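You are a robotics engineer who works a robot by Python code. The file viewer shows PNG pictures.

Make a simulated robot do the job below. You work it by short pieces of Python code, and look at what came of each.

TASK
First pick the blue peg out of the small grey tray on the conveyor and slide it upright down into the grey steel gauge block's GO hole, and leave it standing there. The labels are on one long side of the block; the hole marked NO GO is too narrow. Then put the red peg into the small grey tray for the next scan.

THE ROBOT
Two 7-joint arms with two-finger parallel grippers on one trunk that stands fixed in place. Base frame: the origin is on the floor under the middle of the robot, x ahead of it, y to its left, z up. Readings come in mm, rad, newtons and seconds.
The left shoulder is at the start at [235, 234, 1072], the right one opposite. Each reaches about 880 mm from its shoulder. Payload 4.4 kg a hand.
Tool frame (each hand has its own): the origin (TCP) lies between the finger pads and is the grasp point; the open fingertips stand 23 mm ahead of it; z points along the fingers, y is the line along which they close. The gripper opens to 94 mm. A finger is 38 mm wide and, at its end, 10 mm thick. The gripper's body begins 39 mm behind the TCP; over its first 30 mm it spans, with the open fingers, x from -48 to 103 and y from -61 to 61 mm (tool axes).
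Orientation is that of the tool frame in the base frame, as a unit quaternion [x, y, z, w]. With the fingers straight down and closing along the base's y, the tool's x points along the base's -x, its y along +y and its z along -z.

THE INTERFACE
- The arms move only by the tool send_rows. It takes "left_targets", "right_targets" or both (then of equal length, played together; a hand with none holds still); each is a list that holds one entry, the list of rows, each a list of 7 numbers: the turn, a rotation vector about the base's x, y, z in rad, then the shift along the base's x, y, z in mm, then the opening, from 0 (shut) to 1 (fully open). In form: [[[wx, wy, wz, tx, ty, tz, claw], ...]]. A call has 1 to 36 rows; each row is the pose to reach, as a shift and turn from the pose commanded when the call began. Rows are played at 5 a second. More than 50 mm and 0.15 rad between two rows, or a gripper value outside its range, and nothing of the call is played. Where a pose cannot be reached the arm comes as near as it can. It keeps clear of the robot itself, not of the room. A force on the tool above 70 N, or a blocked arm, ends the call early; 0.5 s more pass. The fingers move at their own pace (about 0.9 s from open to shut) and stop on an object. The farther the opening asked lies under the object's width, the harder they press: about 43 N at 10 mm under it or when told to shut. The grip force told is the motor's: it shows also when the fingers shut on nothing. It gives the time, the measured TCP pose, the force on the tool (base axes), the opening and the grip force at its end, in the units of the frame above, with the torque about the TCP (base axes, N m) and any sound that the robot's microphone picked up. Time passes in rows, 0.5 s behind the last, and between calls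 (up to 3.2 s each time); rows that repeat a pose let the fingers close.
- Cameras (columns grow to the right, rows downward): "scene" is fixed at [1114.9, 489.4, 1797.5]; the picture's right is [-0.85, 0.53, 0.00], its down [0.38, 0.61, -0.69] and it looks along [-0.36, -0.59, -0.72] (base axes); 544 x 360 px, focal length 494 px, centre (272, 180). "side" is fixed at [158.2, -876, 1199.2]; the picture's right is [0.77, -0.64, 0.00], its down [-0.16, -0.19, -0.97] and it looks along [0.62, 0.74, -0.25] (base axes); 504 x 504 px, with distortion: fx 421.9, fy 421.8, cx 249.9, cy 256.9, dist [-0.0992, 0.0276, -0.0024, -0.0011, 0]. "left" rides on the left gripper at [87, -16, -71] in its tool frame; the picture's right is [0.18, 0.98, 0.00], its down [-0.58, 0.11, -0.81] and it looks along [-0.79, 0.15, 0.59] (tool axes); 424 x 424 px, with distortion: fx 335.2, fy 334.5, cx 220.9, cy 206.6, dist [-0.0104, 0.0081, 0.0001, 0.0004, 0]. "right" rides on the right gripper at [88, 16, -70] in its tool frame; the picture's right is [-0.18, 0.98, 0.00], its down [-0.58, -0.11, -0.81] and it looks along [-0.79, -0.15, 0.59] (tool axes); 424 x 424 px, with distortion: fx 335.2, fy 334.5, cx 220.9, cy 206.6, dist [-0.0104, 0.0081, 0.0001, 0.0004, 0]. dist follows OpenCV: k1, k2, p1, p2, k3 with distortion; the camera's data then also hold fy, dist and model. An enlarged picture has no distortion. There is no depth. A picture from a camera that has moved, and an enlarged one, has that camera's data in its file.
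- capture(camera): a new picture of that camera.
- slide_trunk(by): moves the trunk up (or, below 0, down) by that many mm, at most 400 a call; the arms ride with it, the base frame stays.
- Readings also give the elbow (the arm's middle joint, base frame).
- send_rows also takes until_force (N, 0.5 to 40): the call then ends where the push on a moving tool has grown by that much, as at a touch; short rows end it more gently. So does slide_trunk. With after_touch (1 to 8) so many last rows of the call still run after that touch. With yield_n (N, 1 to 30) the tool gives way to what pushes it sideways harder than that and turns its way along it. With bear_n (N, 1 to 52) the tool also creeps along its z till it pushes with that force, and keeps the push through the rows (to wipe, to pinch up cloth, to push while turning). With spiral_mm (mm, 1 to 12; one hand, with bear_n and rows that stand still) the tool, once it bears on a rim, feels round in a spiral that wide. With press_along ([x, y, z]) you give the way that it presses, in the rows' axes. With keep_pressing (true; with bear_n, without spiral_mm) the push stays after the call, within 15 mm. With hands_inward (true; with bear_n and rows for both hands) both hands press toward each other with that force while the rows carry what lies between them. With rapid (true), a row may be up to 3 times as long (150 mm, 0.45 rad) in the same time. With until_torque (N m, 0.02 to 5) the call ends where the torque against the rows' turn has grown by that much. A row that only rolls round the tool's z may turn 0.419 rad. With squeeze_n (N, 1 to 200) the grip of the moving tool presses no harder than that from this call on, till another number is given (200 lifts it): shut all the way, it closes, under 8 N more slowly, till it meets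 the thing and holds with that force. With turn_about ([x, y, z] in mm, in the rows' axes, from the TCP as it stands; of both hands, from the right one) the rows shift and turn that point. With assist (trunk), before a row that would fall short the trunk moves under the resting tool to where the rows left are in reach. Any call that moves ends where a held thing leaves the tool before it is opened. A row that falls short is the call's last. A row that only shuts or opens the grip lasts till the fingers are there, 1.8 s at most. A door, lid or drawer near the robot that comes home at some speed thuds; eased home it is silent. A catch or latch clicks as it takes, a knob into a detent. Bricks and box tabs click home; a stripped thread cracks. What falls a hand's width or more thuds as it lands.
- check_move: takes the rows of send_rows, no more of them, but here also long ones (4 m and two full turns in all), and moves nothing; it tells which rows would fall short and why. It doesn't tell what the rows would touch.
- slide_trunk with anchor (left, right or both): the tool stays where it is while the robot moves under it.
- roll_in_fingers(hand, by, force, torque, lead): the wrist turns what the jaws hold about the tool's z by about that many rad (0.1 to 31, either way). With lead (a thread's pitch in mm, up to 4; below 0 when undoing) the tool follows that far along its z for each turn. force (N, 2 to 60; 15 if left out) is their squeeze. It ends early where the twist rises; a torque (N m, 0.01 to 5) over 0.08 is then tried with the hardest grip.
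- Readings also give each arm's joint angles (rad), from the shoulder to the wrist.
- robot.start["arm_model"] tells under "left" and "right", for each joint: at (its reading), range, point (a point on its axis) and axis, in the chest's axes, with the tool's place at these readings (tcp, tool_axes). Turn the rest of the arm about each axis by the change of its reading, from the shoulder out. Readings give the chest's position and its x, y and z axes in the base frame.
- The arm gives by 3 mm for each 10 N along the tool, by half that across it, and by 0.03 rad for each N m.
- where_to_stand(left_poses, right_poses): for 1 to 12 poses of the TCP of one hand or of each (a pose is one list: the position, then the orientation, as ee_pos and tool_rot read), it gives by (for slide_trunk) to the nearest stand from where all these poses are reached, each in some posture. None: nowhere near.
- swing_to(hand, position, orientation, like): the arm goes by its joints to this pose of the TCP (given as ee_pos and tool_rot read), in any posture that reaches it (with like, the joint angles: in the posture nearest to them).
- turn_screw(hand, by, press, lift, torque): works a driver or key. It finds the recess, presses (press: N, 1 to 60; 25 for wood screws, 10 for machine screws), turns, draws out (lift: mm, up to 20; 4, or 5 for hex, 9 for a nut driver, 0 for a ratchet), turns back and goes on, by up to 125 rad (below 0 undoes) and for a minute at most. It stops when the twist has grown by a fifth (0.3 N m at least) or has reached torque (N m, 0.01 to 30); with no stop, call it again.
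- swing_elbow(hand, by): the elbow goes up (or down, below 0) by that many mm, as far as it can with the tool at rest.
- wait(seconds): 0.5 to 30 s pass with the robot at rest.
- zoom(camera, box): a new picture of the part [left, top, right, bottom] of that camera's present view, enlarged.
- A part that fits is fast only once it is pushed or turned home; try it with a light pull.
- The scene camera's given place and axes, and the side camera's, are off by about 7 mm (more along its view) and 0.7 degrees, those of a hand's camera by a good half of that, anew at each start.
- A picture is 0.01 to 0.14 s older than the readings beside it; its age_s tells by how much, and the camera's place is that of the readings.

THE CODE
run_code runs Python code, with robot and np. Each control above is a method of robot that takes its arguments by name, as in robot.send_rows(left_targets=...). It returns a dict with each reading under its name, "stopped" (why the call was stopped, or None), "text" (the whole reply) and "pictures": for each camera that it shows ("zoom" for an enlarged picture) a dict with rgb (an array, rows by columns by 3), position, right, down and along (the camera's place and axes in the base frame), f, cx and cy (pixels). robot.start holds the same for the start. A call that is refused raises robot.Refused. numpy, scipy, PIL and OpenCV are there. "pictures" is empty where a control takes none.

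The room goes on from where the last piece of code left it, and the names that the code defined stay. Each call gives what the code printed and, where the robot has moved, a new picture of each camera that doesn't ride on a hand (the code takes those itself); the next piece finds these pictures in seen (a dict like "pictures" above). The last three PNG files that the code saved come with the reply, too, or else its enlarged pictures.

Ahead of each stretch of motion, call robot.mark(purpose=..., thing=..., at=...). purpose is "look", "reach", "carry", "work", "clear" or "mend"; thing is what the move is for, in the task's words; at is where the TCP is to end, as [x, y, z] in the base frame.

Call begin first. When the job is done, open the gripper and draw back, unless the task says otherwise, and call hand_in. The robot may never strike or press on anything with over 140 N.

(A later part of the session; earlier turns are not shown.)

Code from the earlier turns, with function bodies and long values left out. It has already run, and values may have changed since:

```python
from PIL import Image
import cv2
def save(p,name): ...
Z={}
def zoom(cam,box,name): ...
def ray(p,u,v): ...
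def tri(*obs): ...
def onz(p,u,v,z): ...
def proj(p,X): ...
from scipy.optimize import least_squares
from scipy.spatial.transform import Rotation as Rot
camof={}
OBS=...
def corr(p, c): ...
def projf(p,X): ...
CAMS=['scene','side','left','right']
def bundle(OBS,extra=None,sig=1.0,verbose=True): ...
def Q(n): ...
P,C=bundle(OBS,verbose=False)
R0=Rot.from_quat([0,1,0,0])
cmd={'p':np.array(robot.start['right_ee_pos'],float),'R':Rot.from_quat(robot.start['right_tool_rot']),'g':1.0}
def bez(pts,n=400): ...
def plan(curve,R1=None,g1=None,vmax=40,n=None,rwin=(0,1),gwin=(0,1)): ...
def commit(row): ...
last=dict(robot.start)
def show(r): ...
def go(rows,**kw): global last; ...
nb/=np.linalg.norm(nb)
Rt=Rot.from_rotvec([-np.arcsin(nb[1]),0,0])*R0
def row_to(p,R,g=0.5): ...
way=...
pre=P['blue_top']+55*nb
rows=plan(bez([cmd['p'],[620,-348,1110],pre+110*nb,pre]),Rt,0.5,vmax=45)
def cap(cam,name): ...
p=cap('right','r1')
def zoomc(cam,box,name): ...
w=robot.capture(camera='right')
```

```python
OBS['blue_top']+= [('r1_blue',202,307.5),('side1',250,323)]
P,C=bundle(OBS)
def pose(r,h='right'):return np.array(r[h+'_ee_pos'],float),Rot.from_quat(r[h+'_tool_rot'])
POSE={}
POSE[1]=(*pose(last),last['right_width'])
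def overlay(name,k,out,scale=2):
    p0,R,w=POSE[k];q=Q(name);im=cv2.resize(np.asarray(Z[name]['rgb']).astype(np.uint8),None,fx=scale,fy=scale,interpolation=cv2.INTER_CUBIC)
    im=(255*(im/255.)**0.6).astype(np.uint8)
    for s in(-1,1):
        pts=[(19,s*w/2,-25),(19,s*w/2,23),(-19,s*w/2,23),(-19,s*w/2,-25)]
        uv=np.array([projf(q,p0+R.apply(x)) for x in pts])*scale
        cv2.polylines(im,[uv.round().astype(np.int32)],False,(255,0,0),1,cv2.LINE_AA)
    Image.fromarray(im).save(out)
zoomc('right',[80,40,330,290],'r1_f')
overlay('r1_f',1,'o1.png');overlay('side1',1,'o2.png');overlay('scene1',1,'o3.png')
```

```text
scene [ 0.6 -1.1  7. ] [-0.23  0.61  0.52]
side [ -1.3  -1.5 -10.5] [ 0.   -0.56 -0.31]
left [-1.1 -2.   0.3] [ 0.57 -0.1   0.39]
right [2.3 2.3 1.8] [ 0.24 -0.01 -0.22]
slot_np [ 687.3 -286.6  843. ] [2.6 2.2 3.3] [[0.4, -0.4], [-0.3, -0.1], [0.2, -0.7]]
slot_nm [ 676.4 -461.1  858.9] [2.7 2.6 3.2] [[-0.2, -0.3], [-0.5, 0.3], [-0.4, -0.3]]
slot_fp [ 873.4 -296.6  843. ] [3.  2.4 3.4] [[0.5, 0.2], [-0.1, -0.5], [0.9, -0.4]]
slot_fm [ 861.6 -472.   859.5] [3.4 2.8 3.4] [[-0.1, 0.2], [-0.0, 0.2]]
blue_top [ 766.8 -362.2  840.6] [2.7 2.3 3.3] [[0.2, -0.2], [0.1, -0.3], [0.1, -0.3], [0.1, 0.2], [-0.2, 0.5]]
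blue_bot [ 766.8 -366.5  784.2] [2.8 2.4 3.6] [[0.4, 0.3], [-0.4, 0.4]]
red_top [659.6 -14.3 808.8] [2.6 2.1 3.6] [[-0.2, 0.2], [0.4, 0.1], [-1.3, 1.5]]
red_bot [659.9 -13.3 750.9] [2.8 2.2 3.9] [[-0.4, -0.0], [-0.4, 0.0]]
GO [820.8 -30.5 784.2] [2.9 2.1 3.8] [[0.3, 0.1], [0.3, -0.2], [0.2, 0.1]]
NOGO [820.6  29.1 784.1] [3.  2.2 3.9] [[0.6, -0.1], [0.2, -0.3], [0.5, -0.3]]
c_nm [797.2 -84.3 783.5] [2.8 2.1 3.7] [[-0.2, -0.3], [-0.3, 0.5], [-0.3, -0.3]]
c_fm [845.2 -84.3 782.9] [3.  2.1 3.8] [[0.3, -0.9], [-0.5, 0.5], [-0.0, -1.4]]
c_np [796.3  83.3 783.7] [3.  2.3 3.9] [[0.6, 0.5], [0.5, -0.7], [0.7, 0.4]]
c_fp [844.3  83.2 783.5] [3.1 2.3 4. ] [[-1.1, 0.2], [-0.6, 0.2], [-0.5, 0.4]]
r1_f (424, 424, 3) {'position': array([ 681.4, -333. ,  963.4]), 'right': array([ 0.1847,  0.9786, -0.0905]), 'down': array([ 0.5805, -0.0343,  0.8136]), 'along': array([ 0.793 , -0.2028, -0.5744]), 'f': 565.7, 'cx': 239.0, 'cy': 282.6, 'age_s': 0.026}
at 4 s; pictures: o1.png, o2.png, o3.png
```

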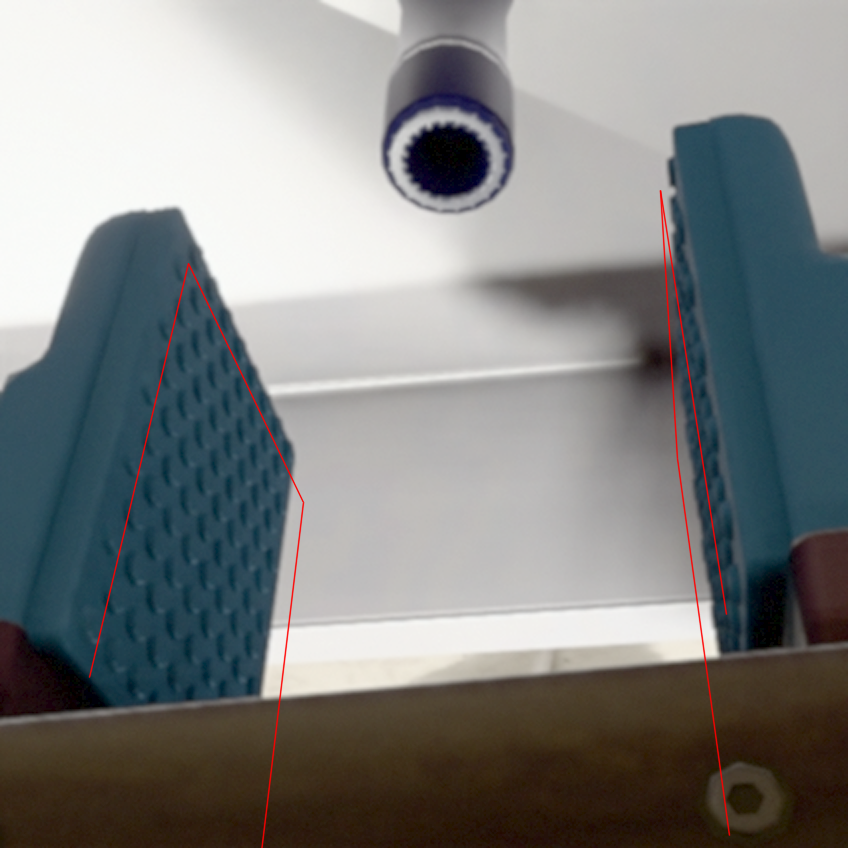

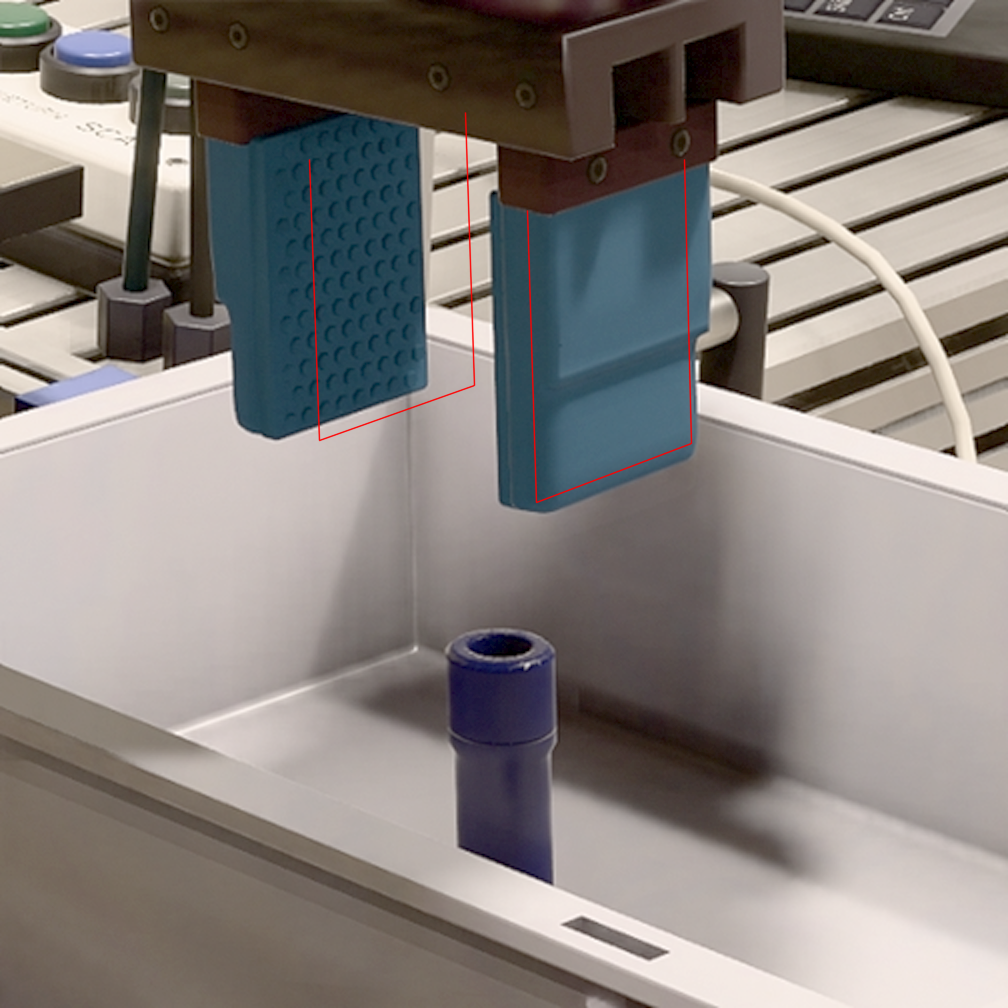

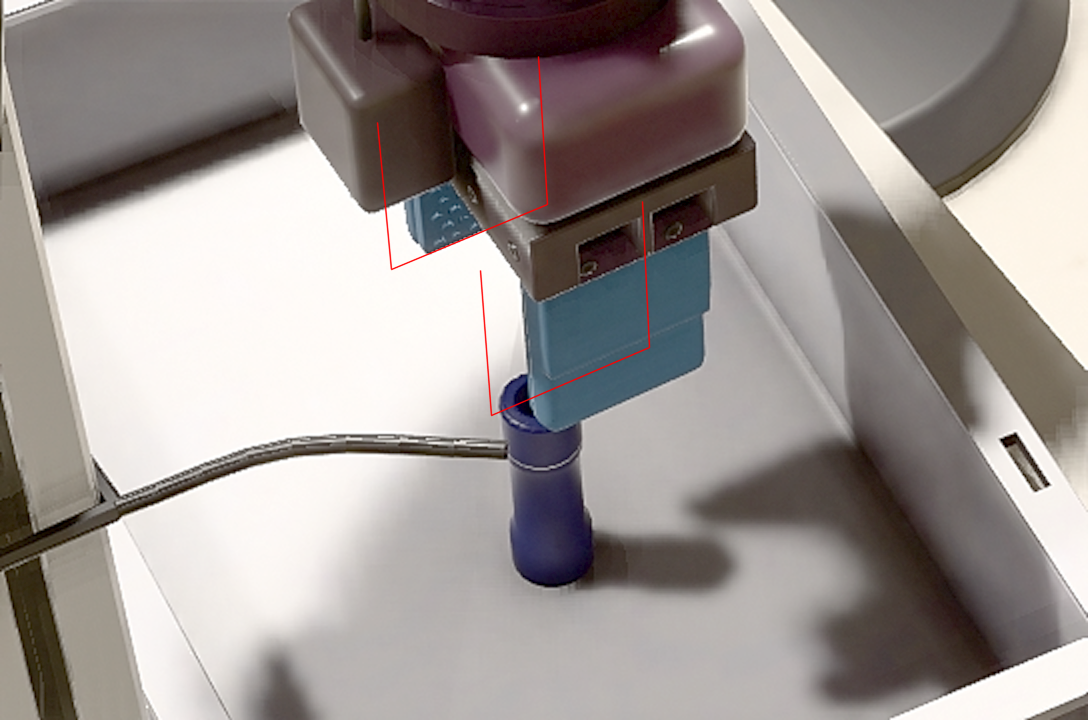

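```python
# finger observations: (image, pose id, side, tool x, u, v)
FO=[('side1',1,1,19,133,221.5),('side1',1,1,-19,214,195),('side1',1,-1,19,250,254),
    ('r1_f',1,-1,19,86,99),('r1_f',1,-1,-19,148,227),('r1_f',1,1,19,336,59),
    ('scene1',1,-1,-19,212.5,127.5)]
def bundle2(OBS,FO,sf=(4,1,1.5),verbose=True,extra=None):
    names=list(OBS)
    X0=np.array([P[n] if n in P else tri(*OBS[n])[0] for n in names])
    def un(x):
        return {c:x[6*i:6*i+6] for i,c in enumerate(CAMS)},x[24:28],dict(zip(names,x[28:].reshape(-1,3)))
    def f(x):
        Cc,F,Pp=un(x);r=[]
        for c in CAMS:
            s=1 if c in('scene','side') else .55
            r+=list(Cc[c][:3]/(np.array([4,4,7])*s))+list(Cc[c][3:]/(np.radians(.45)*s))
        r+=list(F/np.array([*sf,1.0]))
        q={im:corr(Z[im],Cc[camof[im]]) for im in set([o[0] for n in names for o in OBS[n]]+[o[0] for o in FO])}
        for n in names:
            for im,u,v in OBS[n]:
                d=np.linalg.norm(Pp[n]-q[im]['position']);sg=np.hypot(0.8,0.25*q[im]['f']/d)
                r+=list((projf(q[im],Pp[n])-[u,v])/sg)
        for im,k,s,tx,u,v in FO:
            p0,R,w=POSE[k];X=p0+R.apply(np.array([tx,s*(w/2+F[3]),23])+F[:3])
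            d=np.linalg.norm(X-q[im]['position']);sg=0.7*q[im]['f']/d
            r+=list((projf(q[im],X)-[u,v])/sg)
        if extra:r+=list(extra(Pp,Cc))
        return np.array(r)
    s=least_squares(f,np.r_[np.zeros(28),X0.ravel()],x_scale='jac',loss='soft_l1',f_scale=2)
    Cc,F,Pp=un(s.x)
    sd=np.sqrt(np.diag(np.linalg.inv(s.jac.T@s.jac)))
    if verbose:
        print('cost',s.cost,'finger',F.round(1),sd[24:28].round(1))
        for c in CAMS:print(c,Cc[c][:3].round(1),np.degrees(Cc[c][3:]).round(2))
        for n,d in zip(names,sd[28:].reshape(-1,3)):print(n,Pp[n].round(1),d.round(1),max(np.abs(projf(corr(Z[im],Cc[camof[im]]),Pp[n])-[u,v]).max() for im,u,v in OBS[n]).round(1))
        print(s.fun[-2*len(FO):].round(1))
    return Pp,Cc,F
_=bundle2(OBS,FO,sf=(0.3,0.3,0.5))
P,C,F=bundle2(OBS,FO)
```

```text
cost 27.495310241552495 finger [0.1 0.  0.1 1.1] [0.3 0.3 0.5 0.4]
scene [-1.3 -0.8  1.2] [-0.36  0.38  0.71]
side [  3.4  -1.5 -11. ] [ 0.02 -0.47 -0.55]
left [-2.1 -0.5  4.7] [ 0.29 -0.15  0.28]
right [2.4 8.4 3.9] [ 0.36 -0.09 -0.27]
slot_np [ 695.1 -287.9  841.7] [0.9 0.8 0.9] 0.8
slot_nm [ 683.9 -463.6  858. ] [0.8 0.8 0.9] 0.5
slot_fp [ 881.8 -298.2  842.4] [0.9 0.8 1. ] 0.7
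slot_fm [ 869.6 -474.7  859.5] [1.7 0.9 1.3] 0.3
blue_top [ 774.8 -364.1  839.7] [0.5 0.5 0.7] 1.4
blue_bot [ 774.9 -368.6  782.7] [0.7 0.7 0.9] 0.7
red_top [667.1 -14.9 806.6] [1.4 1.4 1.4] 1.6
red_bot [667.8 -14.  748.4] [1.5 1.5 1.5] 0.3
GO [829.1 -31.3 782.6] [1.3 1.3 1.3] 0.3
NOGO [829.   28.5 782.3] [1.4 1.5 1.5] 0.5
c_nm [805.4 -85.3 781.9] [1.2 1.2 1.2] 0.4
c_fm [853.7 -85.4 781.5] [1.2 1.2 1.2] 1.4
c_np [804.5  82.9 781.7] [1.6 1.6 1.6] 0.7
c_fp [852.7  82.9 781.7] [1.6 1.6 1.6] 1.3
[ 1.9 -0.1  0.3 -0.3 -0.4  0.1  0.3 -0.  -0.5  0.2  0.7 -0.3  0.2  0.1]
cost 24.46104634311601 finger [5.6 0.2 0.5 1. ] [2.3 0.9 1.3 0.4]
scene [-0.1 -0.9  4.2] [-0.28  0.53  0.64]
side [  0.1  -0.8 -12.6] [-0.01 -0.49 -0.4 ]
left [-1.7 -1.6  1.8] [ 0.53 -0.13  0.38]
right [1.6 4.6 0.4] [ 0.35 -0.09 -0.25]
slot_np [ 689.6 -287.7  841.5] [2.4 1.1 1.5] 0.6
slot_nm [ 678.4 -463.3  857.7] [2.4 1.2 1.5] 0.5
slot_fp [ 876.3 -298.1  841.9] [2.5 1.2 1.6] 0.7
slot_fm [ 864.  -474.3  858.8] [2.9 1.3 1.8] 0.2
blue_top [ 769.3 -363.9  839.3] [2.4 1.  1.4] 1.2
blue_bot [ 769.3 -368.3  782.5] [2.4 1.1 1.6] 0.7
red_top [662.  -14.8 806.9] [2.5 1.6 1.9] 1.4
red_bot [662.5 -13.9 748.8] [2.6 1.6 2. ] 0.3
GO [823.8 -31.3 782.5] [2.6 1.5 1.9] 0.3
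NOGO [823.6  28.5 782.3] [2.7 1.6 2. ] 0.6
c_nm [800.1 -85.2 781.8] [2.5 1.4 1.8] 0.4
c_fm [848.2 -85.3 781.2] [2.6 1.4 1.8] 1.4
c_np [799.2  82.9 781.8] [2.7 1.8 2.1] 0.7
c_fp [847.4  82.8 781.6] [2.8 1.8 2.1] 1.2
[ 1.8  0.1  0.3 -0.3 -0.6  0.1  0.1 -0.1 -0.5  0.4  0.7 -0.4  0.4  0. ]
at 4 s; pictures: none, as the robot has not moved
```

```python
s0=robot.start['pictures']['right']
def camR(p):
    B=np.array([p['right'],p['down'],p['along']],float).T;U,_,Vt=np.linalg.svd(B);return Rot.from_matrix(U@Vt)
p00,R00=pose(robot.start)
print(np.round(R00.inv().apply(s0['position']-p00),2), (R00.inv()*camR(s0)).as_matrix().T.round(4))
cam_t=R00.inv().apply(s0['position']-p00);cam_R=R00.inv()*camR(s0)
def tcp_from(p):
    R=camR(p)*cam_R.inv();return np.array(p['position'])-R.apply(cam_t),R
pp,RR=tcp_from(Z['r1_f']);print(pp,RR.as_quat(),cmd['p'],cmd['R'].as_quat())
POSE[1]=(pp,RR,46.8)
P,C,F=bundle2(OBS,FO,sf=(2,1,1))
```

```text
[ 88.9  16.5 -69.5] [[-1.852e-01  9.827e-01 -8.000e-04]
 [-5.817e-01 -1.102e-01 -8.059e-01]
 [-7.921e-01 -1.488e-01  5.920e-01]]
[ 770.41441028 -355.84748851  895.87121332] [-2.79728812e-04  9.98911669e-01 -4.66350778e-02  7.53703960e-04] [ 771.59724951 -356.58303351  894.9782528 ] [ 0.          0.99898504 -0.04504311  0.        ]
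cost 25.577440940069355 finger [3.4 0.1 0.1 1.1] [2.  0.9 0.9 0.4]
scene [-0.7 -0.6  2.5] [-0.36  0.47  0.64]
side [  1.6  -0.3 -12.2] [-0.02 -0.49 -0.43]
left [-1.6 -1.5  3.7] [ 0.49 -0.11  0.36]
right [2.4 5.2 2.7] [ 0.37 -0.11 -0.27]
slot_np [ 692.1 -287.5  840.1] [2.1 1.1 1.2] 0.7
slot_nm [ 681.  -463.2  856.3] [2.1 1.2 1.2] 0.5
slot_fp [ 879.  -297.9  840.4] [2.2 1.2 1.3] 0.7
slot_fm [ 866.9 -474.3  857.3] [2.7 1.3 1.5] 0.2
blue_top [ 772.  -363.7  837.8] [2.1 1.  1.1] 1.3
blue_bot [ 772.  -368.1  780.9] [2.1 1.1 1.3] 0.6
red_top [664.2 -14.3 805.3] [2.3 1.6 1.6] 1.5
red_bot [664.7 -13.3 747. ] [2.4 1.6 1.7] 0.3
GO [826.2 -30.8 780.9] [2.3 1.5 1.6] 0.3
NOGO [826.1  29.1 780.7] [2.4 1.6 1.7] 0.5
c_nm [802.5 -84.8 780.2] [2.3 1.4 1.5] 0.3
c_fm [850.8 -84.9 779.7] [2.3 1.4 1.5] 1.3
c_np [801.6  83.5 780.1] [2.5 1.7 1.8] 0.7
c_fp [849.8  83.5 780. ] [2.5 1.7 1.8] 1.3
[ 1.8  0.   0.1 -0.3 -0.4  0.1  0.2  0.  -0.4  0.2  0.6 -0.4  0.3  0.1]
at 4 s; pictures: none, as the robot has not moved
```

```python
err=POSE[1][0]-cmd['p']
gp=P['blue_top']+4*nb+np.array([2.5,0,0])
tgt=gp-err
robot.mark(purpose='reach',thing='blue peg',at=[float(v) for v in gp])
rows=plan(bez([cmd['p'],tgt+30*nb,tgt]),None,0.42,n=6)
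rows+= [rows[-1][:6]+[0.42],rows[-1][:6]+[0.0],rows[-1][:6]+[0.0]]
r=go(rows)
zoomc('right',[110,60,330,280],'r2');zoomc('side',[285,300,355,370],'side2')
print(tcp_from(Z['r2'])[0],tcp_from(Z['r2'])[1].as_quat())
```

```text
clock: 6.9
left_ee_pos: [576.1, 62.8, 1162.8]
left_tool_rot: [0.0, 1.0, 0.001, -0.001]
left_force: [0.5, 0.4, -0.7]
left_mean force: [-0.07, 0.1, 0.08]
left_torque: [-0.01, -0.02, -0.02]
left_width: 93.8
left_finger_force: 0.1
left_joint angles: [2.313, 0.963, -0.84, 1.948, -1.126, 2.016, -1.487]
left_elbow: [571.4, 367.5, 1163.2]
right_ee_pos: [776.2, -363.2, 840.5]
right_tool_rot: [0.001, 0.999, -0.047, 0.0]
right_force: [0.1, 0.2, -0.9]
right_mean force: [0.15, 0.05, 0.03]
right_torque: [-0.01, -0.02, -0.02]
right_width: 17.3
right_finger_force: 42.7
right_joint angles: [-0.709, 2.532, 0.937, 1.386, 1.958, -1.096, 0.499]
right_elbow: [486.6, -456.3, 1161.3]
right joints allow a turn about the tool's z of: [2.443, -3.491]
trunk travel left (down, up): [-75.0, 313.0]
chest position: [186.3, -0.1, 1064.4]
chest axes: [[0.799, 0.0, -0.6013], [0.0, 1.0, 0.0], [0.6013, 0.0, 0.799]]
r2 (424, 424, 3) {'position': array([ 687.7, -339.9,  907.8]), 'right': array([ 0.186 ,  0.9783, -0.0908]), 'down': array([ 0.5827, -0.0354,  0.8118]), 'along': array([ 0.7911, -0.2039, -0.5767]), 'f': 643.1, 'cx': 213.7, 'cy': 282.5, 'age_s': 0.017}
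side2 (504, 504, 3) {'position': array([ 158.2, -876. , 1199.2]), 'right': array([ 0.7652, -0.6438,  0.    ]), 'down': array([-0.1606, -0.1908, -0.9684]), 'along': array([ 0.6235,  0.741 , -0.2494]), 'f': 2961.7, 'cx': -246.3, 'cy': -303.6, 'age_s': 0.027}
[ 776.48592465 -362.87151414  840.01298707] [ 4.40293046e-04  9.98917122e-01 -4.65176732e-02 -7.03437163e-04]
at 7 s; pictures: scene, side, r2.png, side2.png
```

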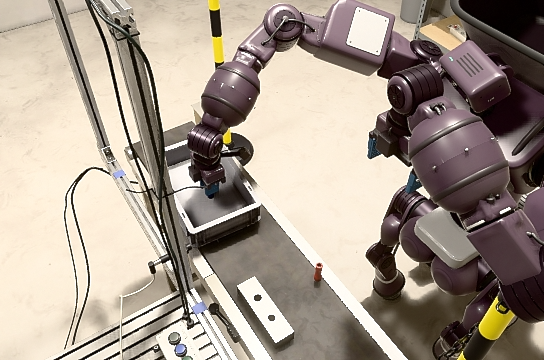

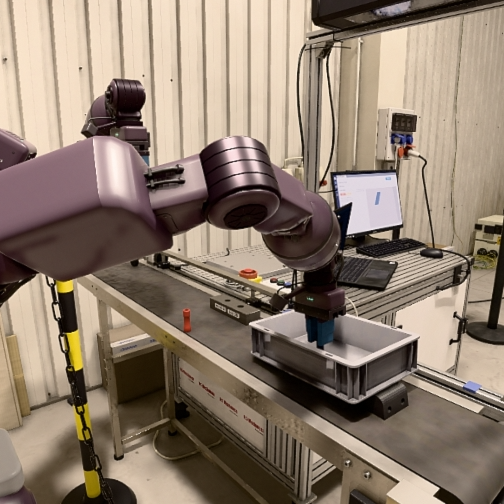

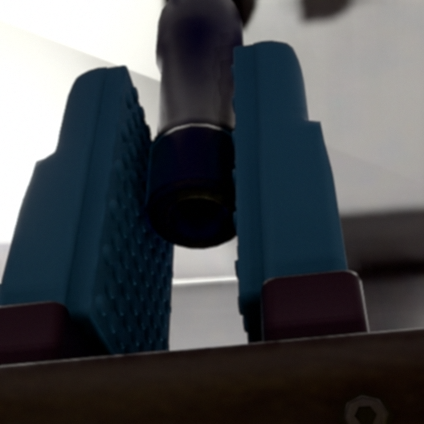

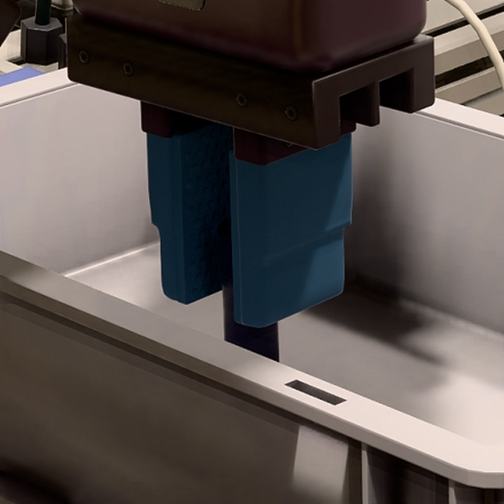

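```python
pg,Rg=tcp_from(Z['r2']);POSE[2]=(pg,Rg,17.3)
peg_top_t=Rg.inv().apply(P['blue_top']-pg);print('peg top in tool',peg_top_t)
hov=P['GO']+np.array([peg_top_t[0],0,peg_top_t[2]+58+12])
cv_=bez([cmd['p'],cmd['p']+170*nb,[765,-290,985],[775,-120,940],[hov[0],hov[1],hov[2]+75],hov])
rows=plan(cv_,R0,None,vmax=42,rwin=(0.25,0.8))
for r_ in rows:print((cmd['p']+r_[3:6]).round(0),end=' ')
print(robot.check_move(right_targets=[rows])['text'])
ok=all((p[2]-62>850) for p in cv_ if -275<p[1]<-200);print(ok)
if ok:
    robot.mark(purpose='carry',thing='blue peg',at=[float(v) for v in hov])
    r=go(rows)
    zoomc('right',[150,10,290,150],'r3');zoomc('side',[205,265,275,335],'side3');zoomc('scene',[225,260,315,320],'scene3')
    print(tcp_from(Z['r3'])[0],tcp_from(Z['r3'])[1].as_quat(),cmd['p'])
```

```text
peg top in tool [ 4.51575531 -0.64914983  2.25195558]
[ 776. -364.  846.] [ 776. -362.  859.] [ 775. -359.  879.] [ 775. -353.  905.] [ 774. -339.  934.] [ 774. -311.  956.] [ 775. -274.  964.] [ 778. -233.  963.] [ 783. -193.  956.] [ 790. -155.  946.] [ 799. -119.  935.] [808. -87. 922.] [817. -60. 906.] [825. -42. 889.] [829. -33. 871.] [831. -31. 858.] [831. -31. 853.] right hand would fall short: row 8, 9, 10, 11, 12, 13, 14, 15, 16, 17 (row 8: joint 2 at its end (1 is at the shoulder); short by 20.0 mm and 0.0 rad; another posture of the arm reaches the last pose; with assist the robot looks for a place from which the rows are in reach)
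True
clock: 9.4
left_ee_pos: [576.3, 62.6, 1162.5]
left_tool_rot: [0.0, 1.0, 0.001, -0.001]
left_force: [-0.4, -0.3, -0.3]
left_torque: [-0.03, 0.0, -0.01]
left_width: 93.8
left_finger_force: 0.0
left_joint angles: [2.306, 0.963, -0.841, 1.948, -1.129, 2.012, -1.491]
left_elbow: [574.4, 366.5, 1166.3]
right_ee_pos: [777.1, -256.7, 963.2]
right_tool_rot: [0.0, 0.999, -0.033, 0.0]
right_force: [1.0, 0.2, 0.3]
right_torque: [0.06, -0.02, 0.01]
right_width: 17.3
right_finger_force: 42.7
right_joint angles: [-0.834, 2.56, 1.531, 1.417, 1.772, -1.517, 0.717]
right_elbow: [497.7, -445.1, 1150.7]
right hand out of reach, approached as far as the arm can: row 8 (row 8: joint 2 at its end (1 is at the shoulder); short by 21.0 mm and 0.0 rad)
right joints allow a turn about the tool's z of: [2.269, -3.665]
trunk travel left (down, up): [-75.0, 313.0]
chest position: [184.9, -1.0, 1065.1]
chest axes: [[0.8019, 0.0001, -0.5974], [0.0, 1.0, 0.0001], [0.5974, -0.0001, 0.8019]]
r3 (424, 424, 3) {'position': array([ 688.8, -234.2, 1030.8]), 'right': array([ 0.1864,  0.9802, -0.0661]), 'down': array([ 0.5814, -0.0558,  0.8117]), 'along': array([ 0.792 , -0.1897, -0.5804]), 'f': 1008.8, 'cx': 214.8, 'cy': 594.5, 'age_s': 0.014}
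side3 (504, 504, 3) {'position': array([ 158.2, -876. , 1199.2]), 'right': array([ 0.7652, -0.6438,  0.    ]), 'down': array([-0.1606, -0.1908, -0.9684]), 'along': array([ 0.6235,  0.741 , -0.2494]), 'f': 3016.8, 'cx': 322.8, 'cy': -58.2, 'age_s': 0.025}
scene3 (360, 544, 3) {'position': array([1114.9,  489.4, 1797.5]), 'right': array([-0.851 ,  0.5252,  0.    ]), 'down': array([ 0.3779,  0.6123, -0.6945]), 'along': array([-0.3647, -0.591 , -0.7195]), 'f': 2967.3, 'cx': 284.0, 'cy': -480.0, 'age_s': 0.019}
[ 777.6892171  -255.50133683  962.60417804] [ 6.07761577e-04  9.99419459e-01 -3.40641853e-02  8.85833804e-05] [830.74612985 -30.76606281 853.11463437]
at 9 s; pictures: scene, side, r3.png, side3.png, scene3.png
```

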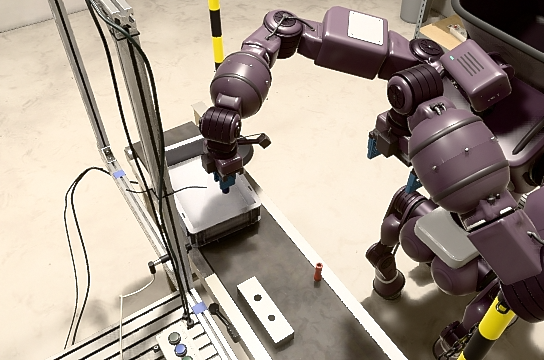

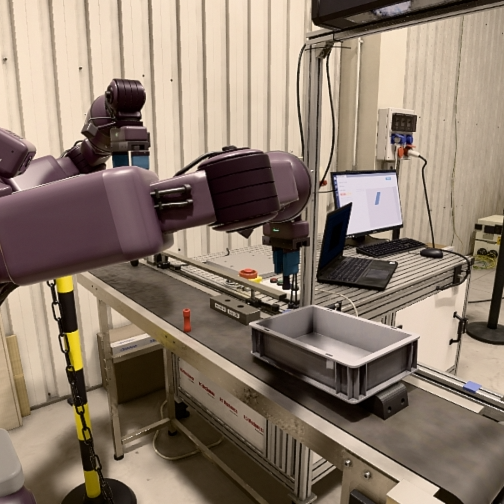

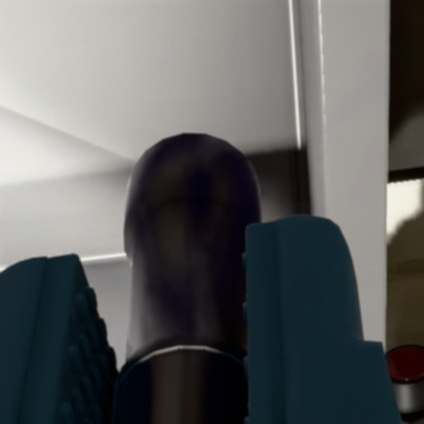

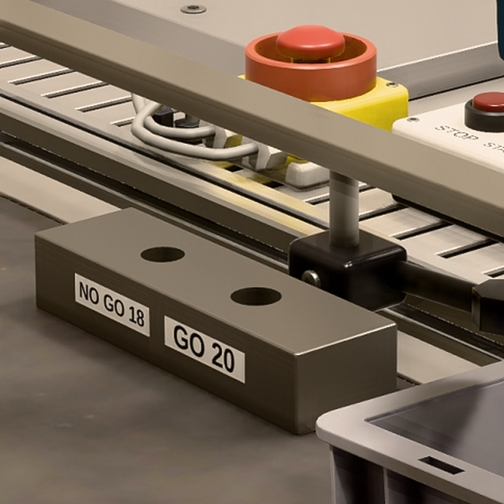

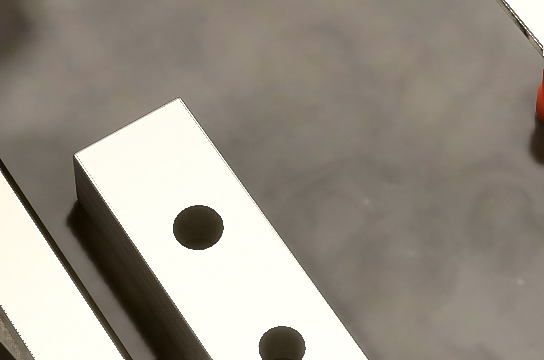

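```python
print(last['stopped'])
am=robot.start['arm_model']['right']
import pprint;pprint.pprint(am)
pn,Rn=tcp_from(Z['r3']);POSE[3]=(pn,Rn,17.3)
cmd['p']=pn.copy();cmd['R']=Rn
print(robot.check_move(right_targets=[[[0,0,0,0,0,0,0]]])['text'])
print(robot.check_move(right_targets=[[row_to(hov,R0,0)]])['text'])
print(robot.where_to_stand(right_poses=[[*map(float,hov),0,1,0,0],[668,-14,808,0,1,0,0],[776,-363,840,*map(float,Rt.as_quat())]])['text'])
```

```text
None
{'at': [1.4865, 2.46266, -0.35971, 2.30942, 2.44695, -1.57533, 0.62413],
 'axis': [[0.0, -0.9553, 0.2955],
          [-0.0841, -0.2945, -0.952],
          [-0.5559, -0.779, 0.2901],
          [-0.7444, 0.6219, 0.2432],
          [0.6478, 0.5842, 0.489],
          [0.4682, -0.8116, 0.3494],
          [0.5981, 0.0, -0.8014]],
 'point': [[20.0, -170.8, 0.0],
           [41.8, -238.9, 19.1],
           [-20.7, -326.4, 51.7],
           [-154.6, -528.0, 157.1],
           [-88.1, -479.9, 237.7],
           [64.1, -342.6, 352.6],
           [97.0, -342.6, 308.5]],
 'range': [[-1.15192, 2.96706],
           [-0.40143, 2.56563],
           [-2.56563, 2.56563],
           [0.03491, 2.51327],
           [-2.86234, 2.86234],
           [-2.00713, 2.00713],
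           [-3.00197, 3.00197]],
 'slides': [False, False, False, False, False, False, False],
 'tcp': [161.0, -342.6, 222.8],
 'tool_axes': [[-0.8014, 0.0002, -0.5981],
               [0.0002, 1.0, 0.0001],
               [0.5981, 0.0, -0.8014]]}
every row is in reach
right hand would fall short: row 1 (row 1: joint 2 at its end (1 is at the shoulder); short by 255.0 mm and 0.07 rad; another posture of the arm reaches the last pose; with assist the robot looks for a place from which the rows are in reach)
by: 0.0
at 9 s; pictures: scene, side
```

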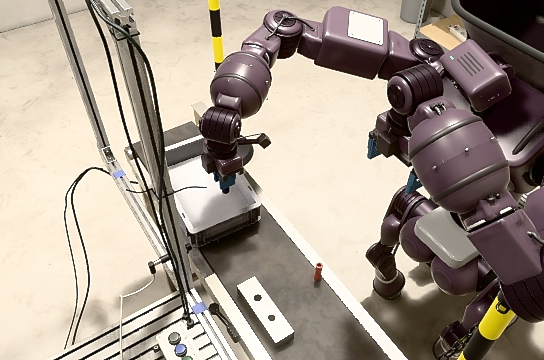

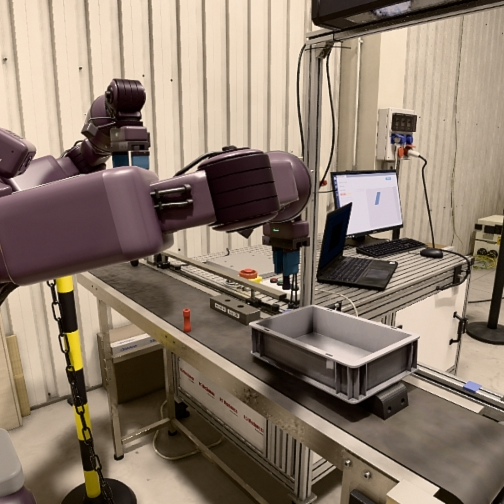

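```python
AX=np.array(am['axis']);AX/=np.linalg.norm(AX,axis=1)[:,None];PT=np.array(am['point']);Q0=np.array(am['at']);RG=np.array(am['range'])
TA=np.array(am['tool_axes']).T
def fk(q,chest=None):
    r=last if chest is None else chest
    cp=np.array(r['chest position']);cR=np.array(r['chest axes']).T
    R=np.eye(3);t=np.zeros(3);pts=[]
    for i in range(7):
        pts.append(cp+cR@(R@PT[i]+t))
        Ri=Rot.from_rotvec(AX[i]*(q[i]-Q0[i])).as_matrix()
        t=R@(PT[i]-Ri@PT[i])+t;R=R@Ri
    M=cR@R@TA;U,_,Vt=np.linalg.svd(M)
    return cp+cR@(R@np.array(am['tcp'])+t),Rot.from_matrix(U@Vt),np.array(pts)
qn=np.array(last['right_joint angles']);a=fk(qn);print(a[0],a[1].as_quat(),a[2].round(0))
def ik(p,R,q0,fix=None,w=0.0):
    def f(q):
        a=fk(q);r=list(a[0]-p)+list(300*(a[1]*R.inv()).as_rotvec())+list(w*(q-q0))
        if fix is not None:r.append(300*(q[fix[0]]-fix[1]))
        return r
    s=least_squares(f,np.clip(q0,RG[:,0]+1e-3,RG[:,1]-1e-3),bounds=(RG[:,0],RG[:,1]),max_nfev=60)
    return s.x,np.linalg.norm(s.fun[:6])
rng=np.random.default_rng(0)
for nm,p_,R_ in [('now',pn,Rn),('hov',hov,R0),('red',np.array([668,-14,808]),R0),('tray',pg,Rt)]:
    sols=[]
    for k in range(40):
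        q,e=ik(p_,R_,np.clip(qn+rng.normal(0,1.0,7),RG[:,0],RG[:,1]))
        if e<0.5:sols.append(q)
    print(nm)
    sols.sort(key=lambda q:(q[4]>0,q[2]>0,q[0]))
    for q in sols:
        if q[4]>0:print('  ',q.round(2),fk(q)[2][3].round(0))
```

```text
[ 777.58216203 -257.57136415  962.54555084] [ 1.46525853e-03  9.99468151e-01 -3.25768676e-02 -1.25804328e-04] [[ 201. -172. 1053.]
 [ 192. -244. 1068.]
 [ 277. -312. 1094.]
 [ 496. -449. 1150.]
 [ 600. -400. 1147.]
 [ 778. -247. 1124.]
 [ 778. -251. 1069.]]
now
   [ 1.84  1.18 -0.88  1.6   1.47 -1.85  0.82] [ 527. -472. 1047.]
   [-0.92  2.57  1.66  1.42  1.7  -1.57  0.73] [ 499. -451. 1133.]
   [-0.92  2.57  1.66  1.42  1.71 -1.57  0.73] [ 499. -451. 1134.]
   [-0.86  2.56  1.58  1.42  1.75 -1.54  0.72] [ 498. -449. 1144.]
   [-0.86  2.56  1.58  1.42  1.75 -1.54  0.72] [ 498. -449. 1144.]
   [-0.86  2.56  1.58  1.42  1.75 -1.54  0.72] [ 498. -449. 1144.]
   [-0.86  2.56  1.58  1.42  1.75 -1.54  0.72] [ 498. -449. 1144.]
   [-0.86  2.56  1.57  1.42  1.75 -1.54  0.72] [ 498. -449. 1144.]
   [-0.86  2.56  1.57  1.42  1.75 -1.54  0.72] [ 498. -449. 1144.]
   [-0.86  2.56  1.57  1.42  1.75 -1.54  0.72] [ 498. -449. 1144.]
   [-0.86  2.56  1.57  1.42  1.75 -1.54  0.72] [ 498. -449. 1144.]
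   [-0.86  2.56  1.57  1.42  1.75 -1.54  0.72] [ 498. -449. 1144.]
   [-0.86  2.56  1.57  1.42  1.75 -1.54  0.72] [ 498. -448. 1145.]
   [-0.86  2.56  1.57  1.42  1.75 -1.54  0.72] [ 498. -448. 1145.]
   [-0.86  2.56  1.57  1.42  1.75 -1.54  0.72] [ 498. -448. 1145.]
   [-0.86  2.56  1.57  1.42  1.75 -1.54  0.72] [ 498. -448. 1145.]
   [-0.86  2.56  1.57  1.42  1.75 -1.54  0.72] [ 498. -448. 1145.]
   [-0.86  2.56  1.57  1.42  1.75 -1.54  0.72] [ 498. -448. 1145.]
   [-0.86  2.56  1.57  1.42  1.75 -1.54  0.72] [ 498. -448. 1145.]
   [-0.86  2.56  1.57  1.42  1.75 -1.54  0.72] [ 498. -448. 1145.]
   [-0.86  2.56  1.57  1.42  1.75 -1.54  0.72] [ 498. -448. 1145.]
   [-0.86  2.56  1.57  1.42  1.75 -1.54  0.72] [ 498. -448. 1145.]
   [-0.86  2.56  1.57  1.42  1.75 -1.53  0.72] [ 498. -448. 1145.]
   [-0.86  2.56  1.57  1.42  1.75 -1.53  0.72] [ 498. -448. 1145.]
   [-0.86  2.56  1.57  1.42  1.75 -1.53  0.72] [ 498. -448. 1145.]
   [-0.86  2.56  1.57  1.42  1.75 -1.53  0.72] [ 498. -448. 1145.]
   [-0.86  2.56  1.57  1.42  1.75 -1.53  0.72] [ 498. -448. 1145.]
   [-0.86  2.56  1.57  1.42  1.75 -1.53  0.72] [ 498. -448. 1145.]
   [-0.86  2.56  1.57  1.42  1.75 -1.53  0.72] [ 498. -448. 1145.]
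   [-0.85  2.56  1.56  1.42  1.75 -1.53  0.72] [ 498. -448. 1146.]
   [-0.85  2.56  1.56  1.42  1.76 -1.53  0.72] [ 498. -448. 1146.]
   [-0.85  2.56  1.56  1.42  1.76 -1.53  0.72] [ 498. -448. 1146.]
   [-0.85  2.56  1.56  1.42  1.76 -1.53  0.72] [ 498. -448. 1146.]
   [-0.84  2.56  1.55  1.42  1.76 -1.53  0.72] [ 497. -448. 1148.]
   [-0.84  2.56  1.54  1.42  1.77 -1.52  0.72] [ 497. -447. 1149.]
   [-0.82  2.56  1.51  1.42  1.78 -1.51  0.72] [ 497. -446. 1153.]
   [-0.81  2.57  1.5   1.42  1.79 -1.5   0.72] [ 497. -446. 1154.]
   [-0.8   2.57  1.49  1.42  1.79 -1.5   0.72] [ 497. -446. 1155.]
   [-0.8   2.57  1.48  1.42  1.79 -1.5   0.72] [ 497. -446. 1156.]
   [ 2.05 -0.21  1.23  1.61  1.81  1.98  2.3 ] [541. -36. 979.]
hov
   [ 1.93 -0.38  1.08  1.18  2.13  1.84  2.96] [494.   4. 938.]
red
   [ 1.54  0.6  -0.8   1.79  1.06 -1.91  1.28] [ 545. -322.  868.]
   [ 1.58  0.64 -0.86  1.79  1.11 -1.86  1.31] [ 553. -330.  885.]
   [ 1.73  0.74 -1.08  1.8   1.26 -1.68  1.38] [ 573. -347.  942.]
   [ 1.75  0.75 -1.11  1.8   1.28 -1.66  1.39] [ 575. -348.  949.]
   [ 1.79  0.77 -1.16  1.8   1.31 -1.62  1.4 ] [ 578. -349.  962.]
tray
   [ 1.29  0.98 -0.26  1.54  0.95 -1.98  0.45] [ 473. -475.  892.]
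   [ 1.29  0.99 -0.27  1.54  0.96 -1.97  0.45] [ 473. -477.  894.]
   [ 1.38  1.14 -0.51  1.54  1.16 -1.82  0.54] [ 472. -504.  943.]
   [ 1.4   1.17 -0.57  1.54  1.2  -1.78  0.56] [ 472. -508.  954.]
   [ 1.47  1.23 -0.71  1.55  1.28 -1.71  0.59] [ 473. -516.  979.]
   [ 1.56  1.29 -0.87  1.55  1.36 -1.62  0.61] [ 475. -520. 1006.]
   [-1.14  2.47  1.6   1.37  1.62 -1.34  0.55] [ 473. -491. 1091.]
   [-1.12  2.47  1.57  1.37  1.64 -1.33  0.55] [ 474. -490. 1094.]
   [-1.12  2.47  1.57  1.37  1.64 -1.33  0.55] [ 474. -490. 1094.]
   [-1.12  2.47  1.57  1.37  1.64 -1.33  0.55] [ 474. -490. 1095.]
   [-1.11  2.47  1.55  1.37  1.65 -1.32  0.55] [ 474. -489. 1097.]
   [-1.08  2.47  1.51  1.37  1.66 -1.31  0.55] [ 475. -488. 1101.]
   [-1.07  2.47  1.5   1.37  1.67 -1.31  0.55] [ 475. -488. 1102.]
   [-1.01  2.47  1.41  1.37  1.71 -1.27  0.55] [ 477. -484. 1112.]
   [-1.01  2.47  1.4   1.37  1.72 -1.27  0.55] [ 477. -484. 1112.]
   [-0.99  2.48  1.38  1.37  1.73 -1.26  0.54] [ 478. -483. 1115.]
   [-0.98  2.48  1.35  1.37  1.74 -1.25  0.54] [ 478. -482. 1118.]
   [-0.97  2.48  1.34  1.37  1.75 -1.25  0.54] [ 478. -481. 1119.]
   [-0.95  2.48  1.3   1.37  1.76 -1.23  0.54] [ 479. -480. 1122.]
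   [-0.95  2.48  1.3   1.37  1.76 -1.23  0.54] [ 479. -480. 1122.]
   [-0.9   2.49  1.23  1.37  1.8  -1.21  0.53] [ 481. -476. 1130.]
   [-0.89  2.49  1.21  1.37  1.81 -1.2   0.53] [ 481. -475. 1132.]
   [-0.87  2.49  1.19  1.37  1.82 -1.19  0.53] [ 482. -474. 1134.]
   [-0.87  2.5   1.18  1.37  1.83 -1.19  0.53] [ 482. -474. 1135.]
   [-0.85  2.5   1.15  1.37  1.84 -1.18  0.53] [ 482. -472. 1138.]
   [-0.84  2.5   1.15  1.37  1.84 -1.17  0.52] [ 482. -471. 1139.]
   [-0.79  2.52  1.06  1.37  1.89 -1.14  0.51] [ 485. -466. 1147.]
   [-0.77  2.52  1.03  1.37  1.91 -1.13  0.51] [ 485. -463. 1151.]
   [-0.77  2.52  1.02  1.37  1.91 -1.13  0.51] [ 485. -463. 1151.]
   [-0.76  2.53  1.01  1.37  1.92 -1.12  0.51] [ 486. -462. 1153.]
   [-0.76  2.53  1.    1.37  1.92 -1.12  0.51] [ 486. -462. 1153.]
   [-0.73  2.54  0.95  1.38  1.95 -1.1   0.5 ] [ 487. -458. 1159.]
   [-0.7   2.55  0.91  1.38  1.98 -1.08  0.49] [ 489. -454. 1164.]
   [-0.68  2.56  0.87  1.38  2.01 -1.06  0.48] [ 490. -450. 1168.]
   [-0.67  2.56  0.85  1.38  2.02 -1.06  0.48] [ 490. -449. 1169.]
   [-0.67  2.56  0.85  1.38  2.02 -1.05  0.48] [ 490. -449. 1170.]
   [-0.67  2.57  0.85  1.38  2.02 -1.05  0.47] [ 490. -449. 1170.]
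at 9 s; pictures: none, as the robot has not moved
```

```python
print('pole base',onz(Q('scene_mid'),268,232,60), 'top at z=1000',onz(Q('scene_mid'),246,0,1000))
goal=np.array([800,-60,930.])
def dline(p,a,b):
    t=np.clip((p-a)@(b-a)/((b-a)@(b-a)),0,1);return p-(a+t*(b-a))
for q2 in [2.4,2.2,2.0,1.9,1.8,1.7,1.6,1.4,1.2]:
    best=None
    for k in range(8):
        def f(q):
            a=fk(q);return list(dline(a[0],pn,goal))+list(1000*(a[1]*R0.inv()).as_rotvec())+[3000*(q[1]-q2)]
        s=least_squares(f,np.clip([rng.uniform(-1,2.5),q2,rng.uniform(-1.5,1.5),1,1.7,-1.5,0.7],RG[:,0]+.01,RG[:,1]-.01),bounds=(RG[:,0],RG[:,1]),max_nfev=80)
        if best is None or s.cost<best.cost:best=s
    print(q2,np.linalg.norm(best.fun[:3]).round(0),fk(best.x)[0].round(0),best.x.round(2))
for nm,p_,R_ in [('now',pn,Rn),('hov',hov,R0),('red',np.array([668,-14,808]),R0),('tray',pg,Rt)]:
    print(nm)
    for q1 in [1.6,1.9,2.2,2.5]:
        q,e=ik(p_,R_,np.array([q1,0.9,-1.3,1.5,1.5,-1.5,1.0]),fix=(0,q1));print('  ',q.round(2),round(e,1),fk(q)[2][3].round(0))
```

```text
pole base [  288.7 -1247.7    60. ] top at z=1000 [ 420.6 -975.6 1000. ]
2.4 51.0 [ 737. -286.  966.] [-0.86  2.4   1.57  1.59  1.8  -1.48  0.73]
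2.2 123.0 [ 680. -330.  971.] [-0.86  2.21  1.57  1.8   1.8  -1.46  0.74]
2.0 194.0 [ 621. -370.  975.] [-0.86  2.01  1.57  1.98  1.8  -1.45  0.72]
1.9 211.0 [ 608. -380.  976.] [ 2.28  1.89 -1.57  2.14  1.8  -1.45  0.72]
1.8 177.0 [ 638. -363.  975.] [ 2.28  1.79 -1.57  2.06  1.79 -1.45  0.75]
1.7 142.0 [ 667. -344.  973.] [ 2.28  1.69 -1.57  1.98  1.79 -1.45  0.77]
1.6 107.0 [ 695. -324.  971.] [ 2.28  1.6  -1.57  1.9   1.79 -1.46  0.78]
1.4 35.0 [ 751. -278.  965.] [ 2.28  1.4  -1.57  1.71  1.79 -1.46  0.79]
1.2 0.0 [ 780. -237.  960.] [ 1.92  1.2  -1.03  1.59  1.58 -1.72  0.84]
now
   [ 1.63  1.06 -0.55  1.63  1.28 -2.01  0.78] 13.9 [ 526. -460.  982.]
   [ 1.9   1.21 -0.99  1.6   1.52 -1.79  0.82] 0.0 [ 525. -475. 1065.]
   [ 2.2   1.28 -1.45  1.61  1.7  -1.57  0.82] 0.0 [ 518. -474. 1135.]
   [ 2.5   1.26 -1.89  1.61  1.87 -1.38  0.77] 0.0 [ 512. -456. 1196.]
hov
   [ 1.64  0.32 -0.33  1.21  0.59 -2.01  0.67] 11.6 [ 561. -221.  877.]
   [ 1.9   0.62 -1.01  1.18  1.27 -1.68  0.92] 0.0 [ 598. -287.  985.]
   [ 2.2   0.7  -1.6   1.19  1.73 -1.35  0.94] 0.0 [ 607. -287. 1085.]
   [ 2.5   0.6  -2.2   1.18  2.26 -1.04  0.79] 0.0 [ 597. -234. 1172.]
red
   [ 1.6   0.66 -0.89  1.79  1.13 -1.84  1.32] 0.0 [ 555. -333.  892.]
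   [ 1.9   0.81 -1.3   1.8   1.39 -1.5   1.42] 0.0 [ 587. -350.  999.]
   [ 2.2   0.83 -1.7   1.8   1.58 -1.21  1.45] 0.0 [ 598. -331. 1092.]
   [ 2.5   0.73 -2.1   1.8   1.82 -0.89  1.4 ] 0.0 [ 592. -278. 1181.]
tray
   [ 1.6   1.31 -0.94  1.55  1.39 -1.59  0.61] 0.0 [ 476. -521. 1017.]
   [ 1.9   1.38 -1.4   1.56  1.56 -1.39  0.63] 0.0 [ 484. -518. 1078.]
   [ 2.2   1.37 -1.84  1.56  1.71 -1.22  0.62] 0.0 [ 493. -502. 1129.]
   [ 2.5   1.28 -2.31  1.55  1.92 -1.02  0.57] 0.0 [ 507. -468. 1185.]
at 9 s; pictures: none, as the robot has not moved
```

```python
def trace(qa,qb,n=11,pr=True):
    pa,pb=fk(qa)[0],fk(qb)[0];dev=0;zmin=1e9;tilt=0
    for t in np.linspace(0,1,n):
        p,R,pts=fk(qa+(qb-qa)*t);d=np.linalg.norm(dline(p,pa,pb));tl=np.degrees(np.arccos(-R.apply([0,0,1])[2]))
        dev=max(dev,d);zmin=min(zmin,p[2]);tilt=max(tilt,tl)
        if pr:print('   ',round(t,1),p.round(0),'dev',d.round(0),'tilt',tl.round(0),'elbow',pts[3].round(0),'wrist',pts[5].round(0))
    return round(dev),round(zmin),round(tilt)
for g in [(790,-100,950),(760,-250,980)]:
    for q1 in (1.9,2.2):
        qg,e=ik(np.array(g,float),R0,np.array([q1,0.9,-1.3,1.5,1.5,-1.5,1.0]),fix=(0,q1));print(g,qg.round(2),round(e,1));print(trace(qn,qg))
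```

```text
(790, -100, 950) [ 1.9   0.84 -0.87  1.48  1.38 -1.87  1.  ] 0.0
    0.0 [ 778. -258.  963.] dev 0.0 tilt 4.0 elbow [ 496. -449. 1150.] wrist [ 778. -247. 1124.]
    0.1 [ 773. -371. 1041.] dev 138.0 tilt 13.0 elbow [ 444. -490. 1198.] wrist [ 757. -339. 1199.]
    0.2 [ 740. -480. 1091.] dev 259.0 tilt 17.0 elbow [ 385. -531. 1213.] wrist [ 717. -437. 1245.]
    0.3 [ 695. -568. 1096.] dev 348.0 tilt 16.0 elbow [ 333. -569. 1192.] wrist [ 673. -528. 1252.]
    0.4 [ 661. -621. 1058.] dev 394.0 tilt 12.0 elbow [ 303. -596. 1144.] wrist [ 642. -595. 1217.]
    0.5 [ 655. -628.  993.] dev 392.0 tilt 5.0 elbow [ 302. -608. 1081.] wrist [ 641. -623. 1154.]
    0.6 [ 681. -585.  927.] dev 343.0 tilt 6.0 elbow [ 333. -600. 1018.] wrist [ 673. -601. 1088.]
    0.7 [ 726. -494.  883.] dev 255.0 tilt 11.0 elbow [ 390. -569.  972.] wrist [ 727. -526. 1042.]
    0.8 [ 771. -371.  876.] dev 143.0 tilt 13.0 elbow [ 462. -517.  953.] wrist [ 781. -406. 1033.]
    0.9 [ 795. -233.  902.] dev 60.0 tilt 9.0 elbow [ 532. -446.  969.] wrist [ 807. -257. 1062.]
    1.0 [ 790. -100.  950.] dev 0.0 tilt 0.0 elbow [ 585. -363. 1016.] wrist [ 790. -100. 1112.]
(394, 876, 17)
(790, -100, 950) [ 2.2   0.96 -1.39  1.49  1.69 -1.56  1.01] 0.0
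    0.0 [ 778. -258.  963.] dev 0.0 tilt 4.0 elbow [ 496. -449. 1150.] wrist [ 778. -247. 1124.]
    0.1 [ 775. -366. 1037.] dev 131.0 tilt 12.0 elbow [ 445. -486. 1203.] wrist [ 758. -335. 1196.]
    0.2 [ 745. -471. 1084.] dev 247.0 tilt 16.0 elbow [ 387. -526. 1221.] wrist [ 721. -433. 1240.]
    0.3 [ 705. -555. 1086.] dev 330.0 tilt 15.0 elbow [ 337. -563. 1203.] wrist [ 679. -523. 1243.]
    0.4 [ 679. -602. 1045.] dev 368.0 tilt 10.0 elbow [ 310. -590. 1158.] wrist [ 654. -587. 1204.]
    0.5 [ 681. -599.  980.] dev 355.0 tilt 8.0 elbow [ 314. -603. 1100.] wrist [ 659. -607. 1141.]
    0.6 [ 710. -542.  920.] dev 296.0 tilt 13.0 elbow [ 351. -596. 1047.] wrist [ 695. -574. 1078.]
    0.7 [ 752. -443.  885.] dev 203.0 tilt 17.0 elbow [ 411. -566. 1014.] wrist [ 748. -489. 1040.]
    0.8 [ 785. -321.  884.] dev 101.0 tilt 17.0 elbow [ 481. -517. 1014.] wrist [ 793. -367. 1039.]
    0.9 [ 797. -199.  910.] dev 50.0 tilt 11.0 elbow [ 543. -451. 1048.] wrist [ 808. -229. 1069.]
    1.0 [ 790. -100.  950.] dev 0.0 tilt 0.0 elbow [ 580. -377. 1114.] wrist [ 790. -100. 1112.]
(368, 884, 17)
(760, -250, 980) [ 1.9   1.25 -0.96  1.66  1.6  -1.77  0.86] 0.0
    0.0 [ 778. -258.  963.] dev 0.0 tilt 4.0 elbow [ 496. -449. 1150.] wrist [ 778. -247. 1124.]
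    0.1 [ 773. -343. 1033.] dev 108.0 tilt 12.0 elbow [ 454. -478. 1200.] wrist [ 758. -311. 1191.]
    0.2 [ 749. -428. 1084.] dev 207.0 tilt 17.0 elbow [ 404. -511. 1224.] wrist [ 727. -385. 1239.]
    0.3 [ 714. -502. 1105.] dev 285.0 tilt 18.0 elbow [ 357. -543. 1222.] wrist [ 691. -457. 1259.]
    0.4 [ 682. -555. 1094.] dev 334.0 tilt 15.0 elbow [ 323. -572. 1196.] wrist [ 661. -518. 1250.]
    0.5 [ 667. -576. 1058.] dev 348.0 tilt 10.0 elbow [ 309. -592. 1155.] wrist [ 649. -554. 1217.]
    0.6 [ 672. -563. 1012.] dev 326.0 tilt 5.0 elbow [ 320. -600. 1108.] wrist [ 659. -558. 1173.]
    0.7 [ 696. -514.  973.] dev 269.0 tilt 5.0 elbow [ 354. -594. 1068.] wrist [ 688. -524. 1135.]
    0.8 [ 726. -437.  954.] dev 187.0 tilt 6.0 elbow [ 405. -572. 1045.] wrist [ 724. -455. 1115.]
    0.9 [ 750. -345.  957.] dev 92.0 tilt 5.0 elbow [ 462. -535. 1045.] wrist [ 752. -359. 1119.]
    1.0 [ 760. -250.  980.] dev 0.0 tilt 0.0 elbow [ 515. -486. 1072.] wrist [ 760. -250. 1142.]
(348, 954, 18)
(760, -250, 980) [ 2.2   1.33 -1.41  1.67  1.76 -1.56  0.84] 0.0
    0.0 [ 778. -258.  963.] dev 0.0 tilt 4.0 elbow [ 496. -449. 1150.] wrist [ 778. -247. 1124.]
    0.1 [ 774. -342. 1032.] dev 107.0 tilt 13.0 elbow [ 454. -475. 1205.] wrist [ 759. -310. 1190.]
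    0.2 [ 751. -428. 1083.] dev 206.0 tilt 17.0 elbow [ 402. -507. 1232.] wrist [ 727. -385. 1238.]
    0.3 [ 716. -503. 1102.] dev 284.0 tilt 18.0 elbow [ 354. -539. 1231.] wrist [ 691. -461. 1256.]
    0.4 [ 687. -554. 1086.] dev 330.0 tilt 14.0 elbow [ 321. -568. 1206.] wrist [ 663. -522. 1243.]
    0.5 [ 675. -571. 1046.] dev 339.0 tilt 10.0 elbow [ 310. -588. 1166.] wrist [ 653. -556. 1206.]
    0.6 [ 685. -549.  999.] dev 308.0 tilt 7.0 elbow [ 325. -596. 1123.] wrist [ 667. -553. 1160.]
    0.7 [ 710. -492.  963.] dev 244.0 tilt 8.0 elbow [ 362. -590. 1092.] wrist [ 699. -512. 1123.]
    0.8 [ 737. -413.  948.] dev 161.0 tilt 9.0 elbow [ 413. -567. 1081.] wrist [ 734. -438. 1108.]
    0.9 [ 755. -326.  955.] dev 72.0 tilt 7.0 elbow [ 465. -532. 1096.] wrist [ 757. -345. 1116.]
    1.0 [ 760. -250.  980.] dev 0.0 tilt 0.0 elbow [ 506. -486. 1139.] wrist [ 760. -250. 1142.]
(339, 948, 18)
at 9 s; pictures: none, as the robot has not moved
```

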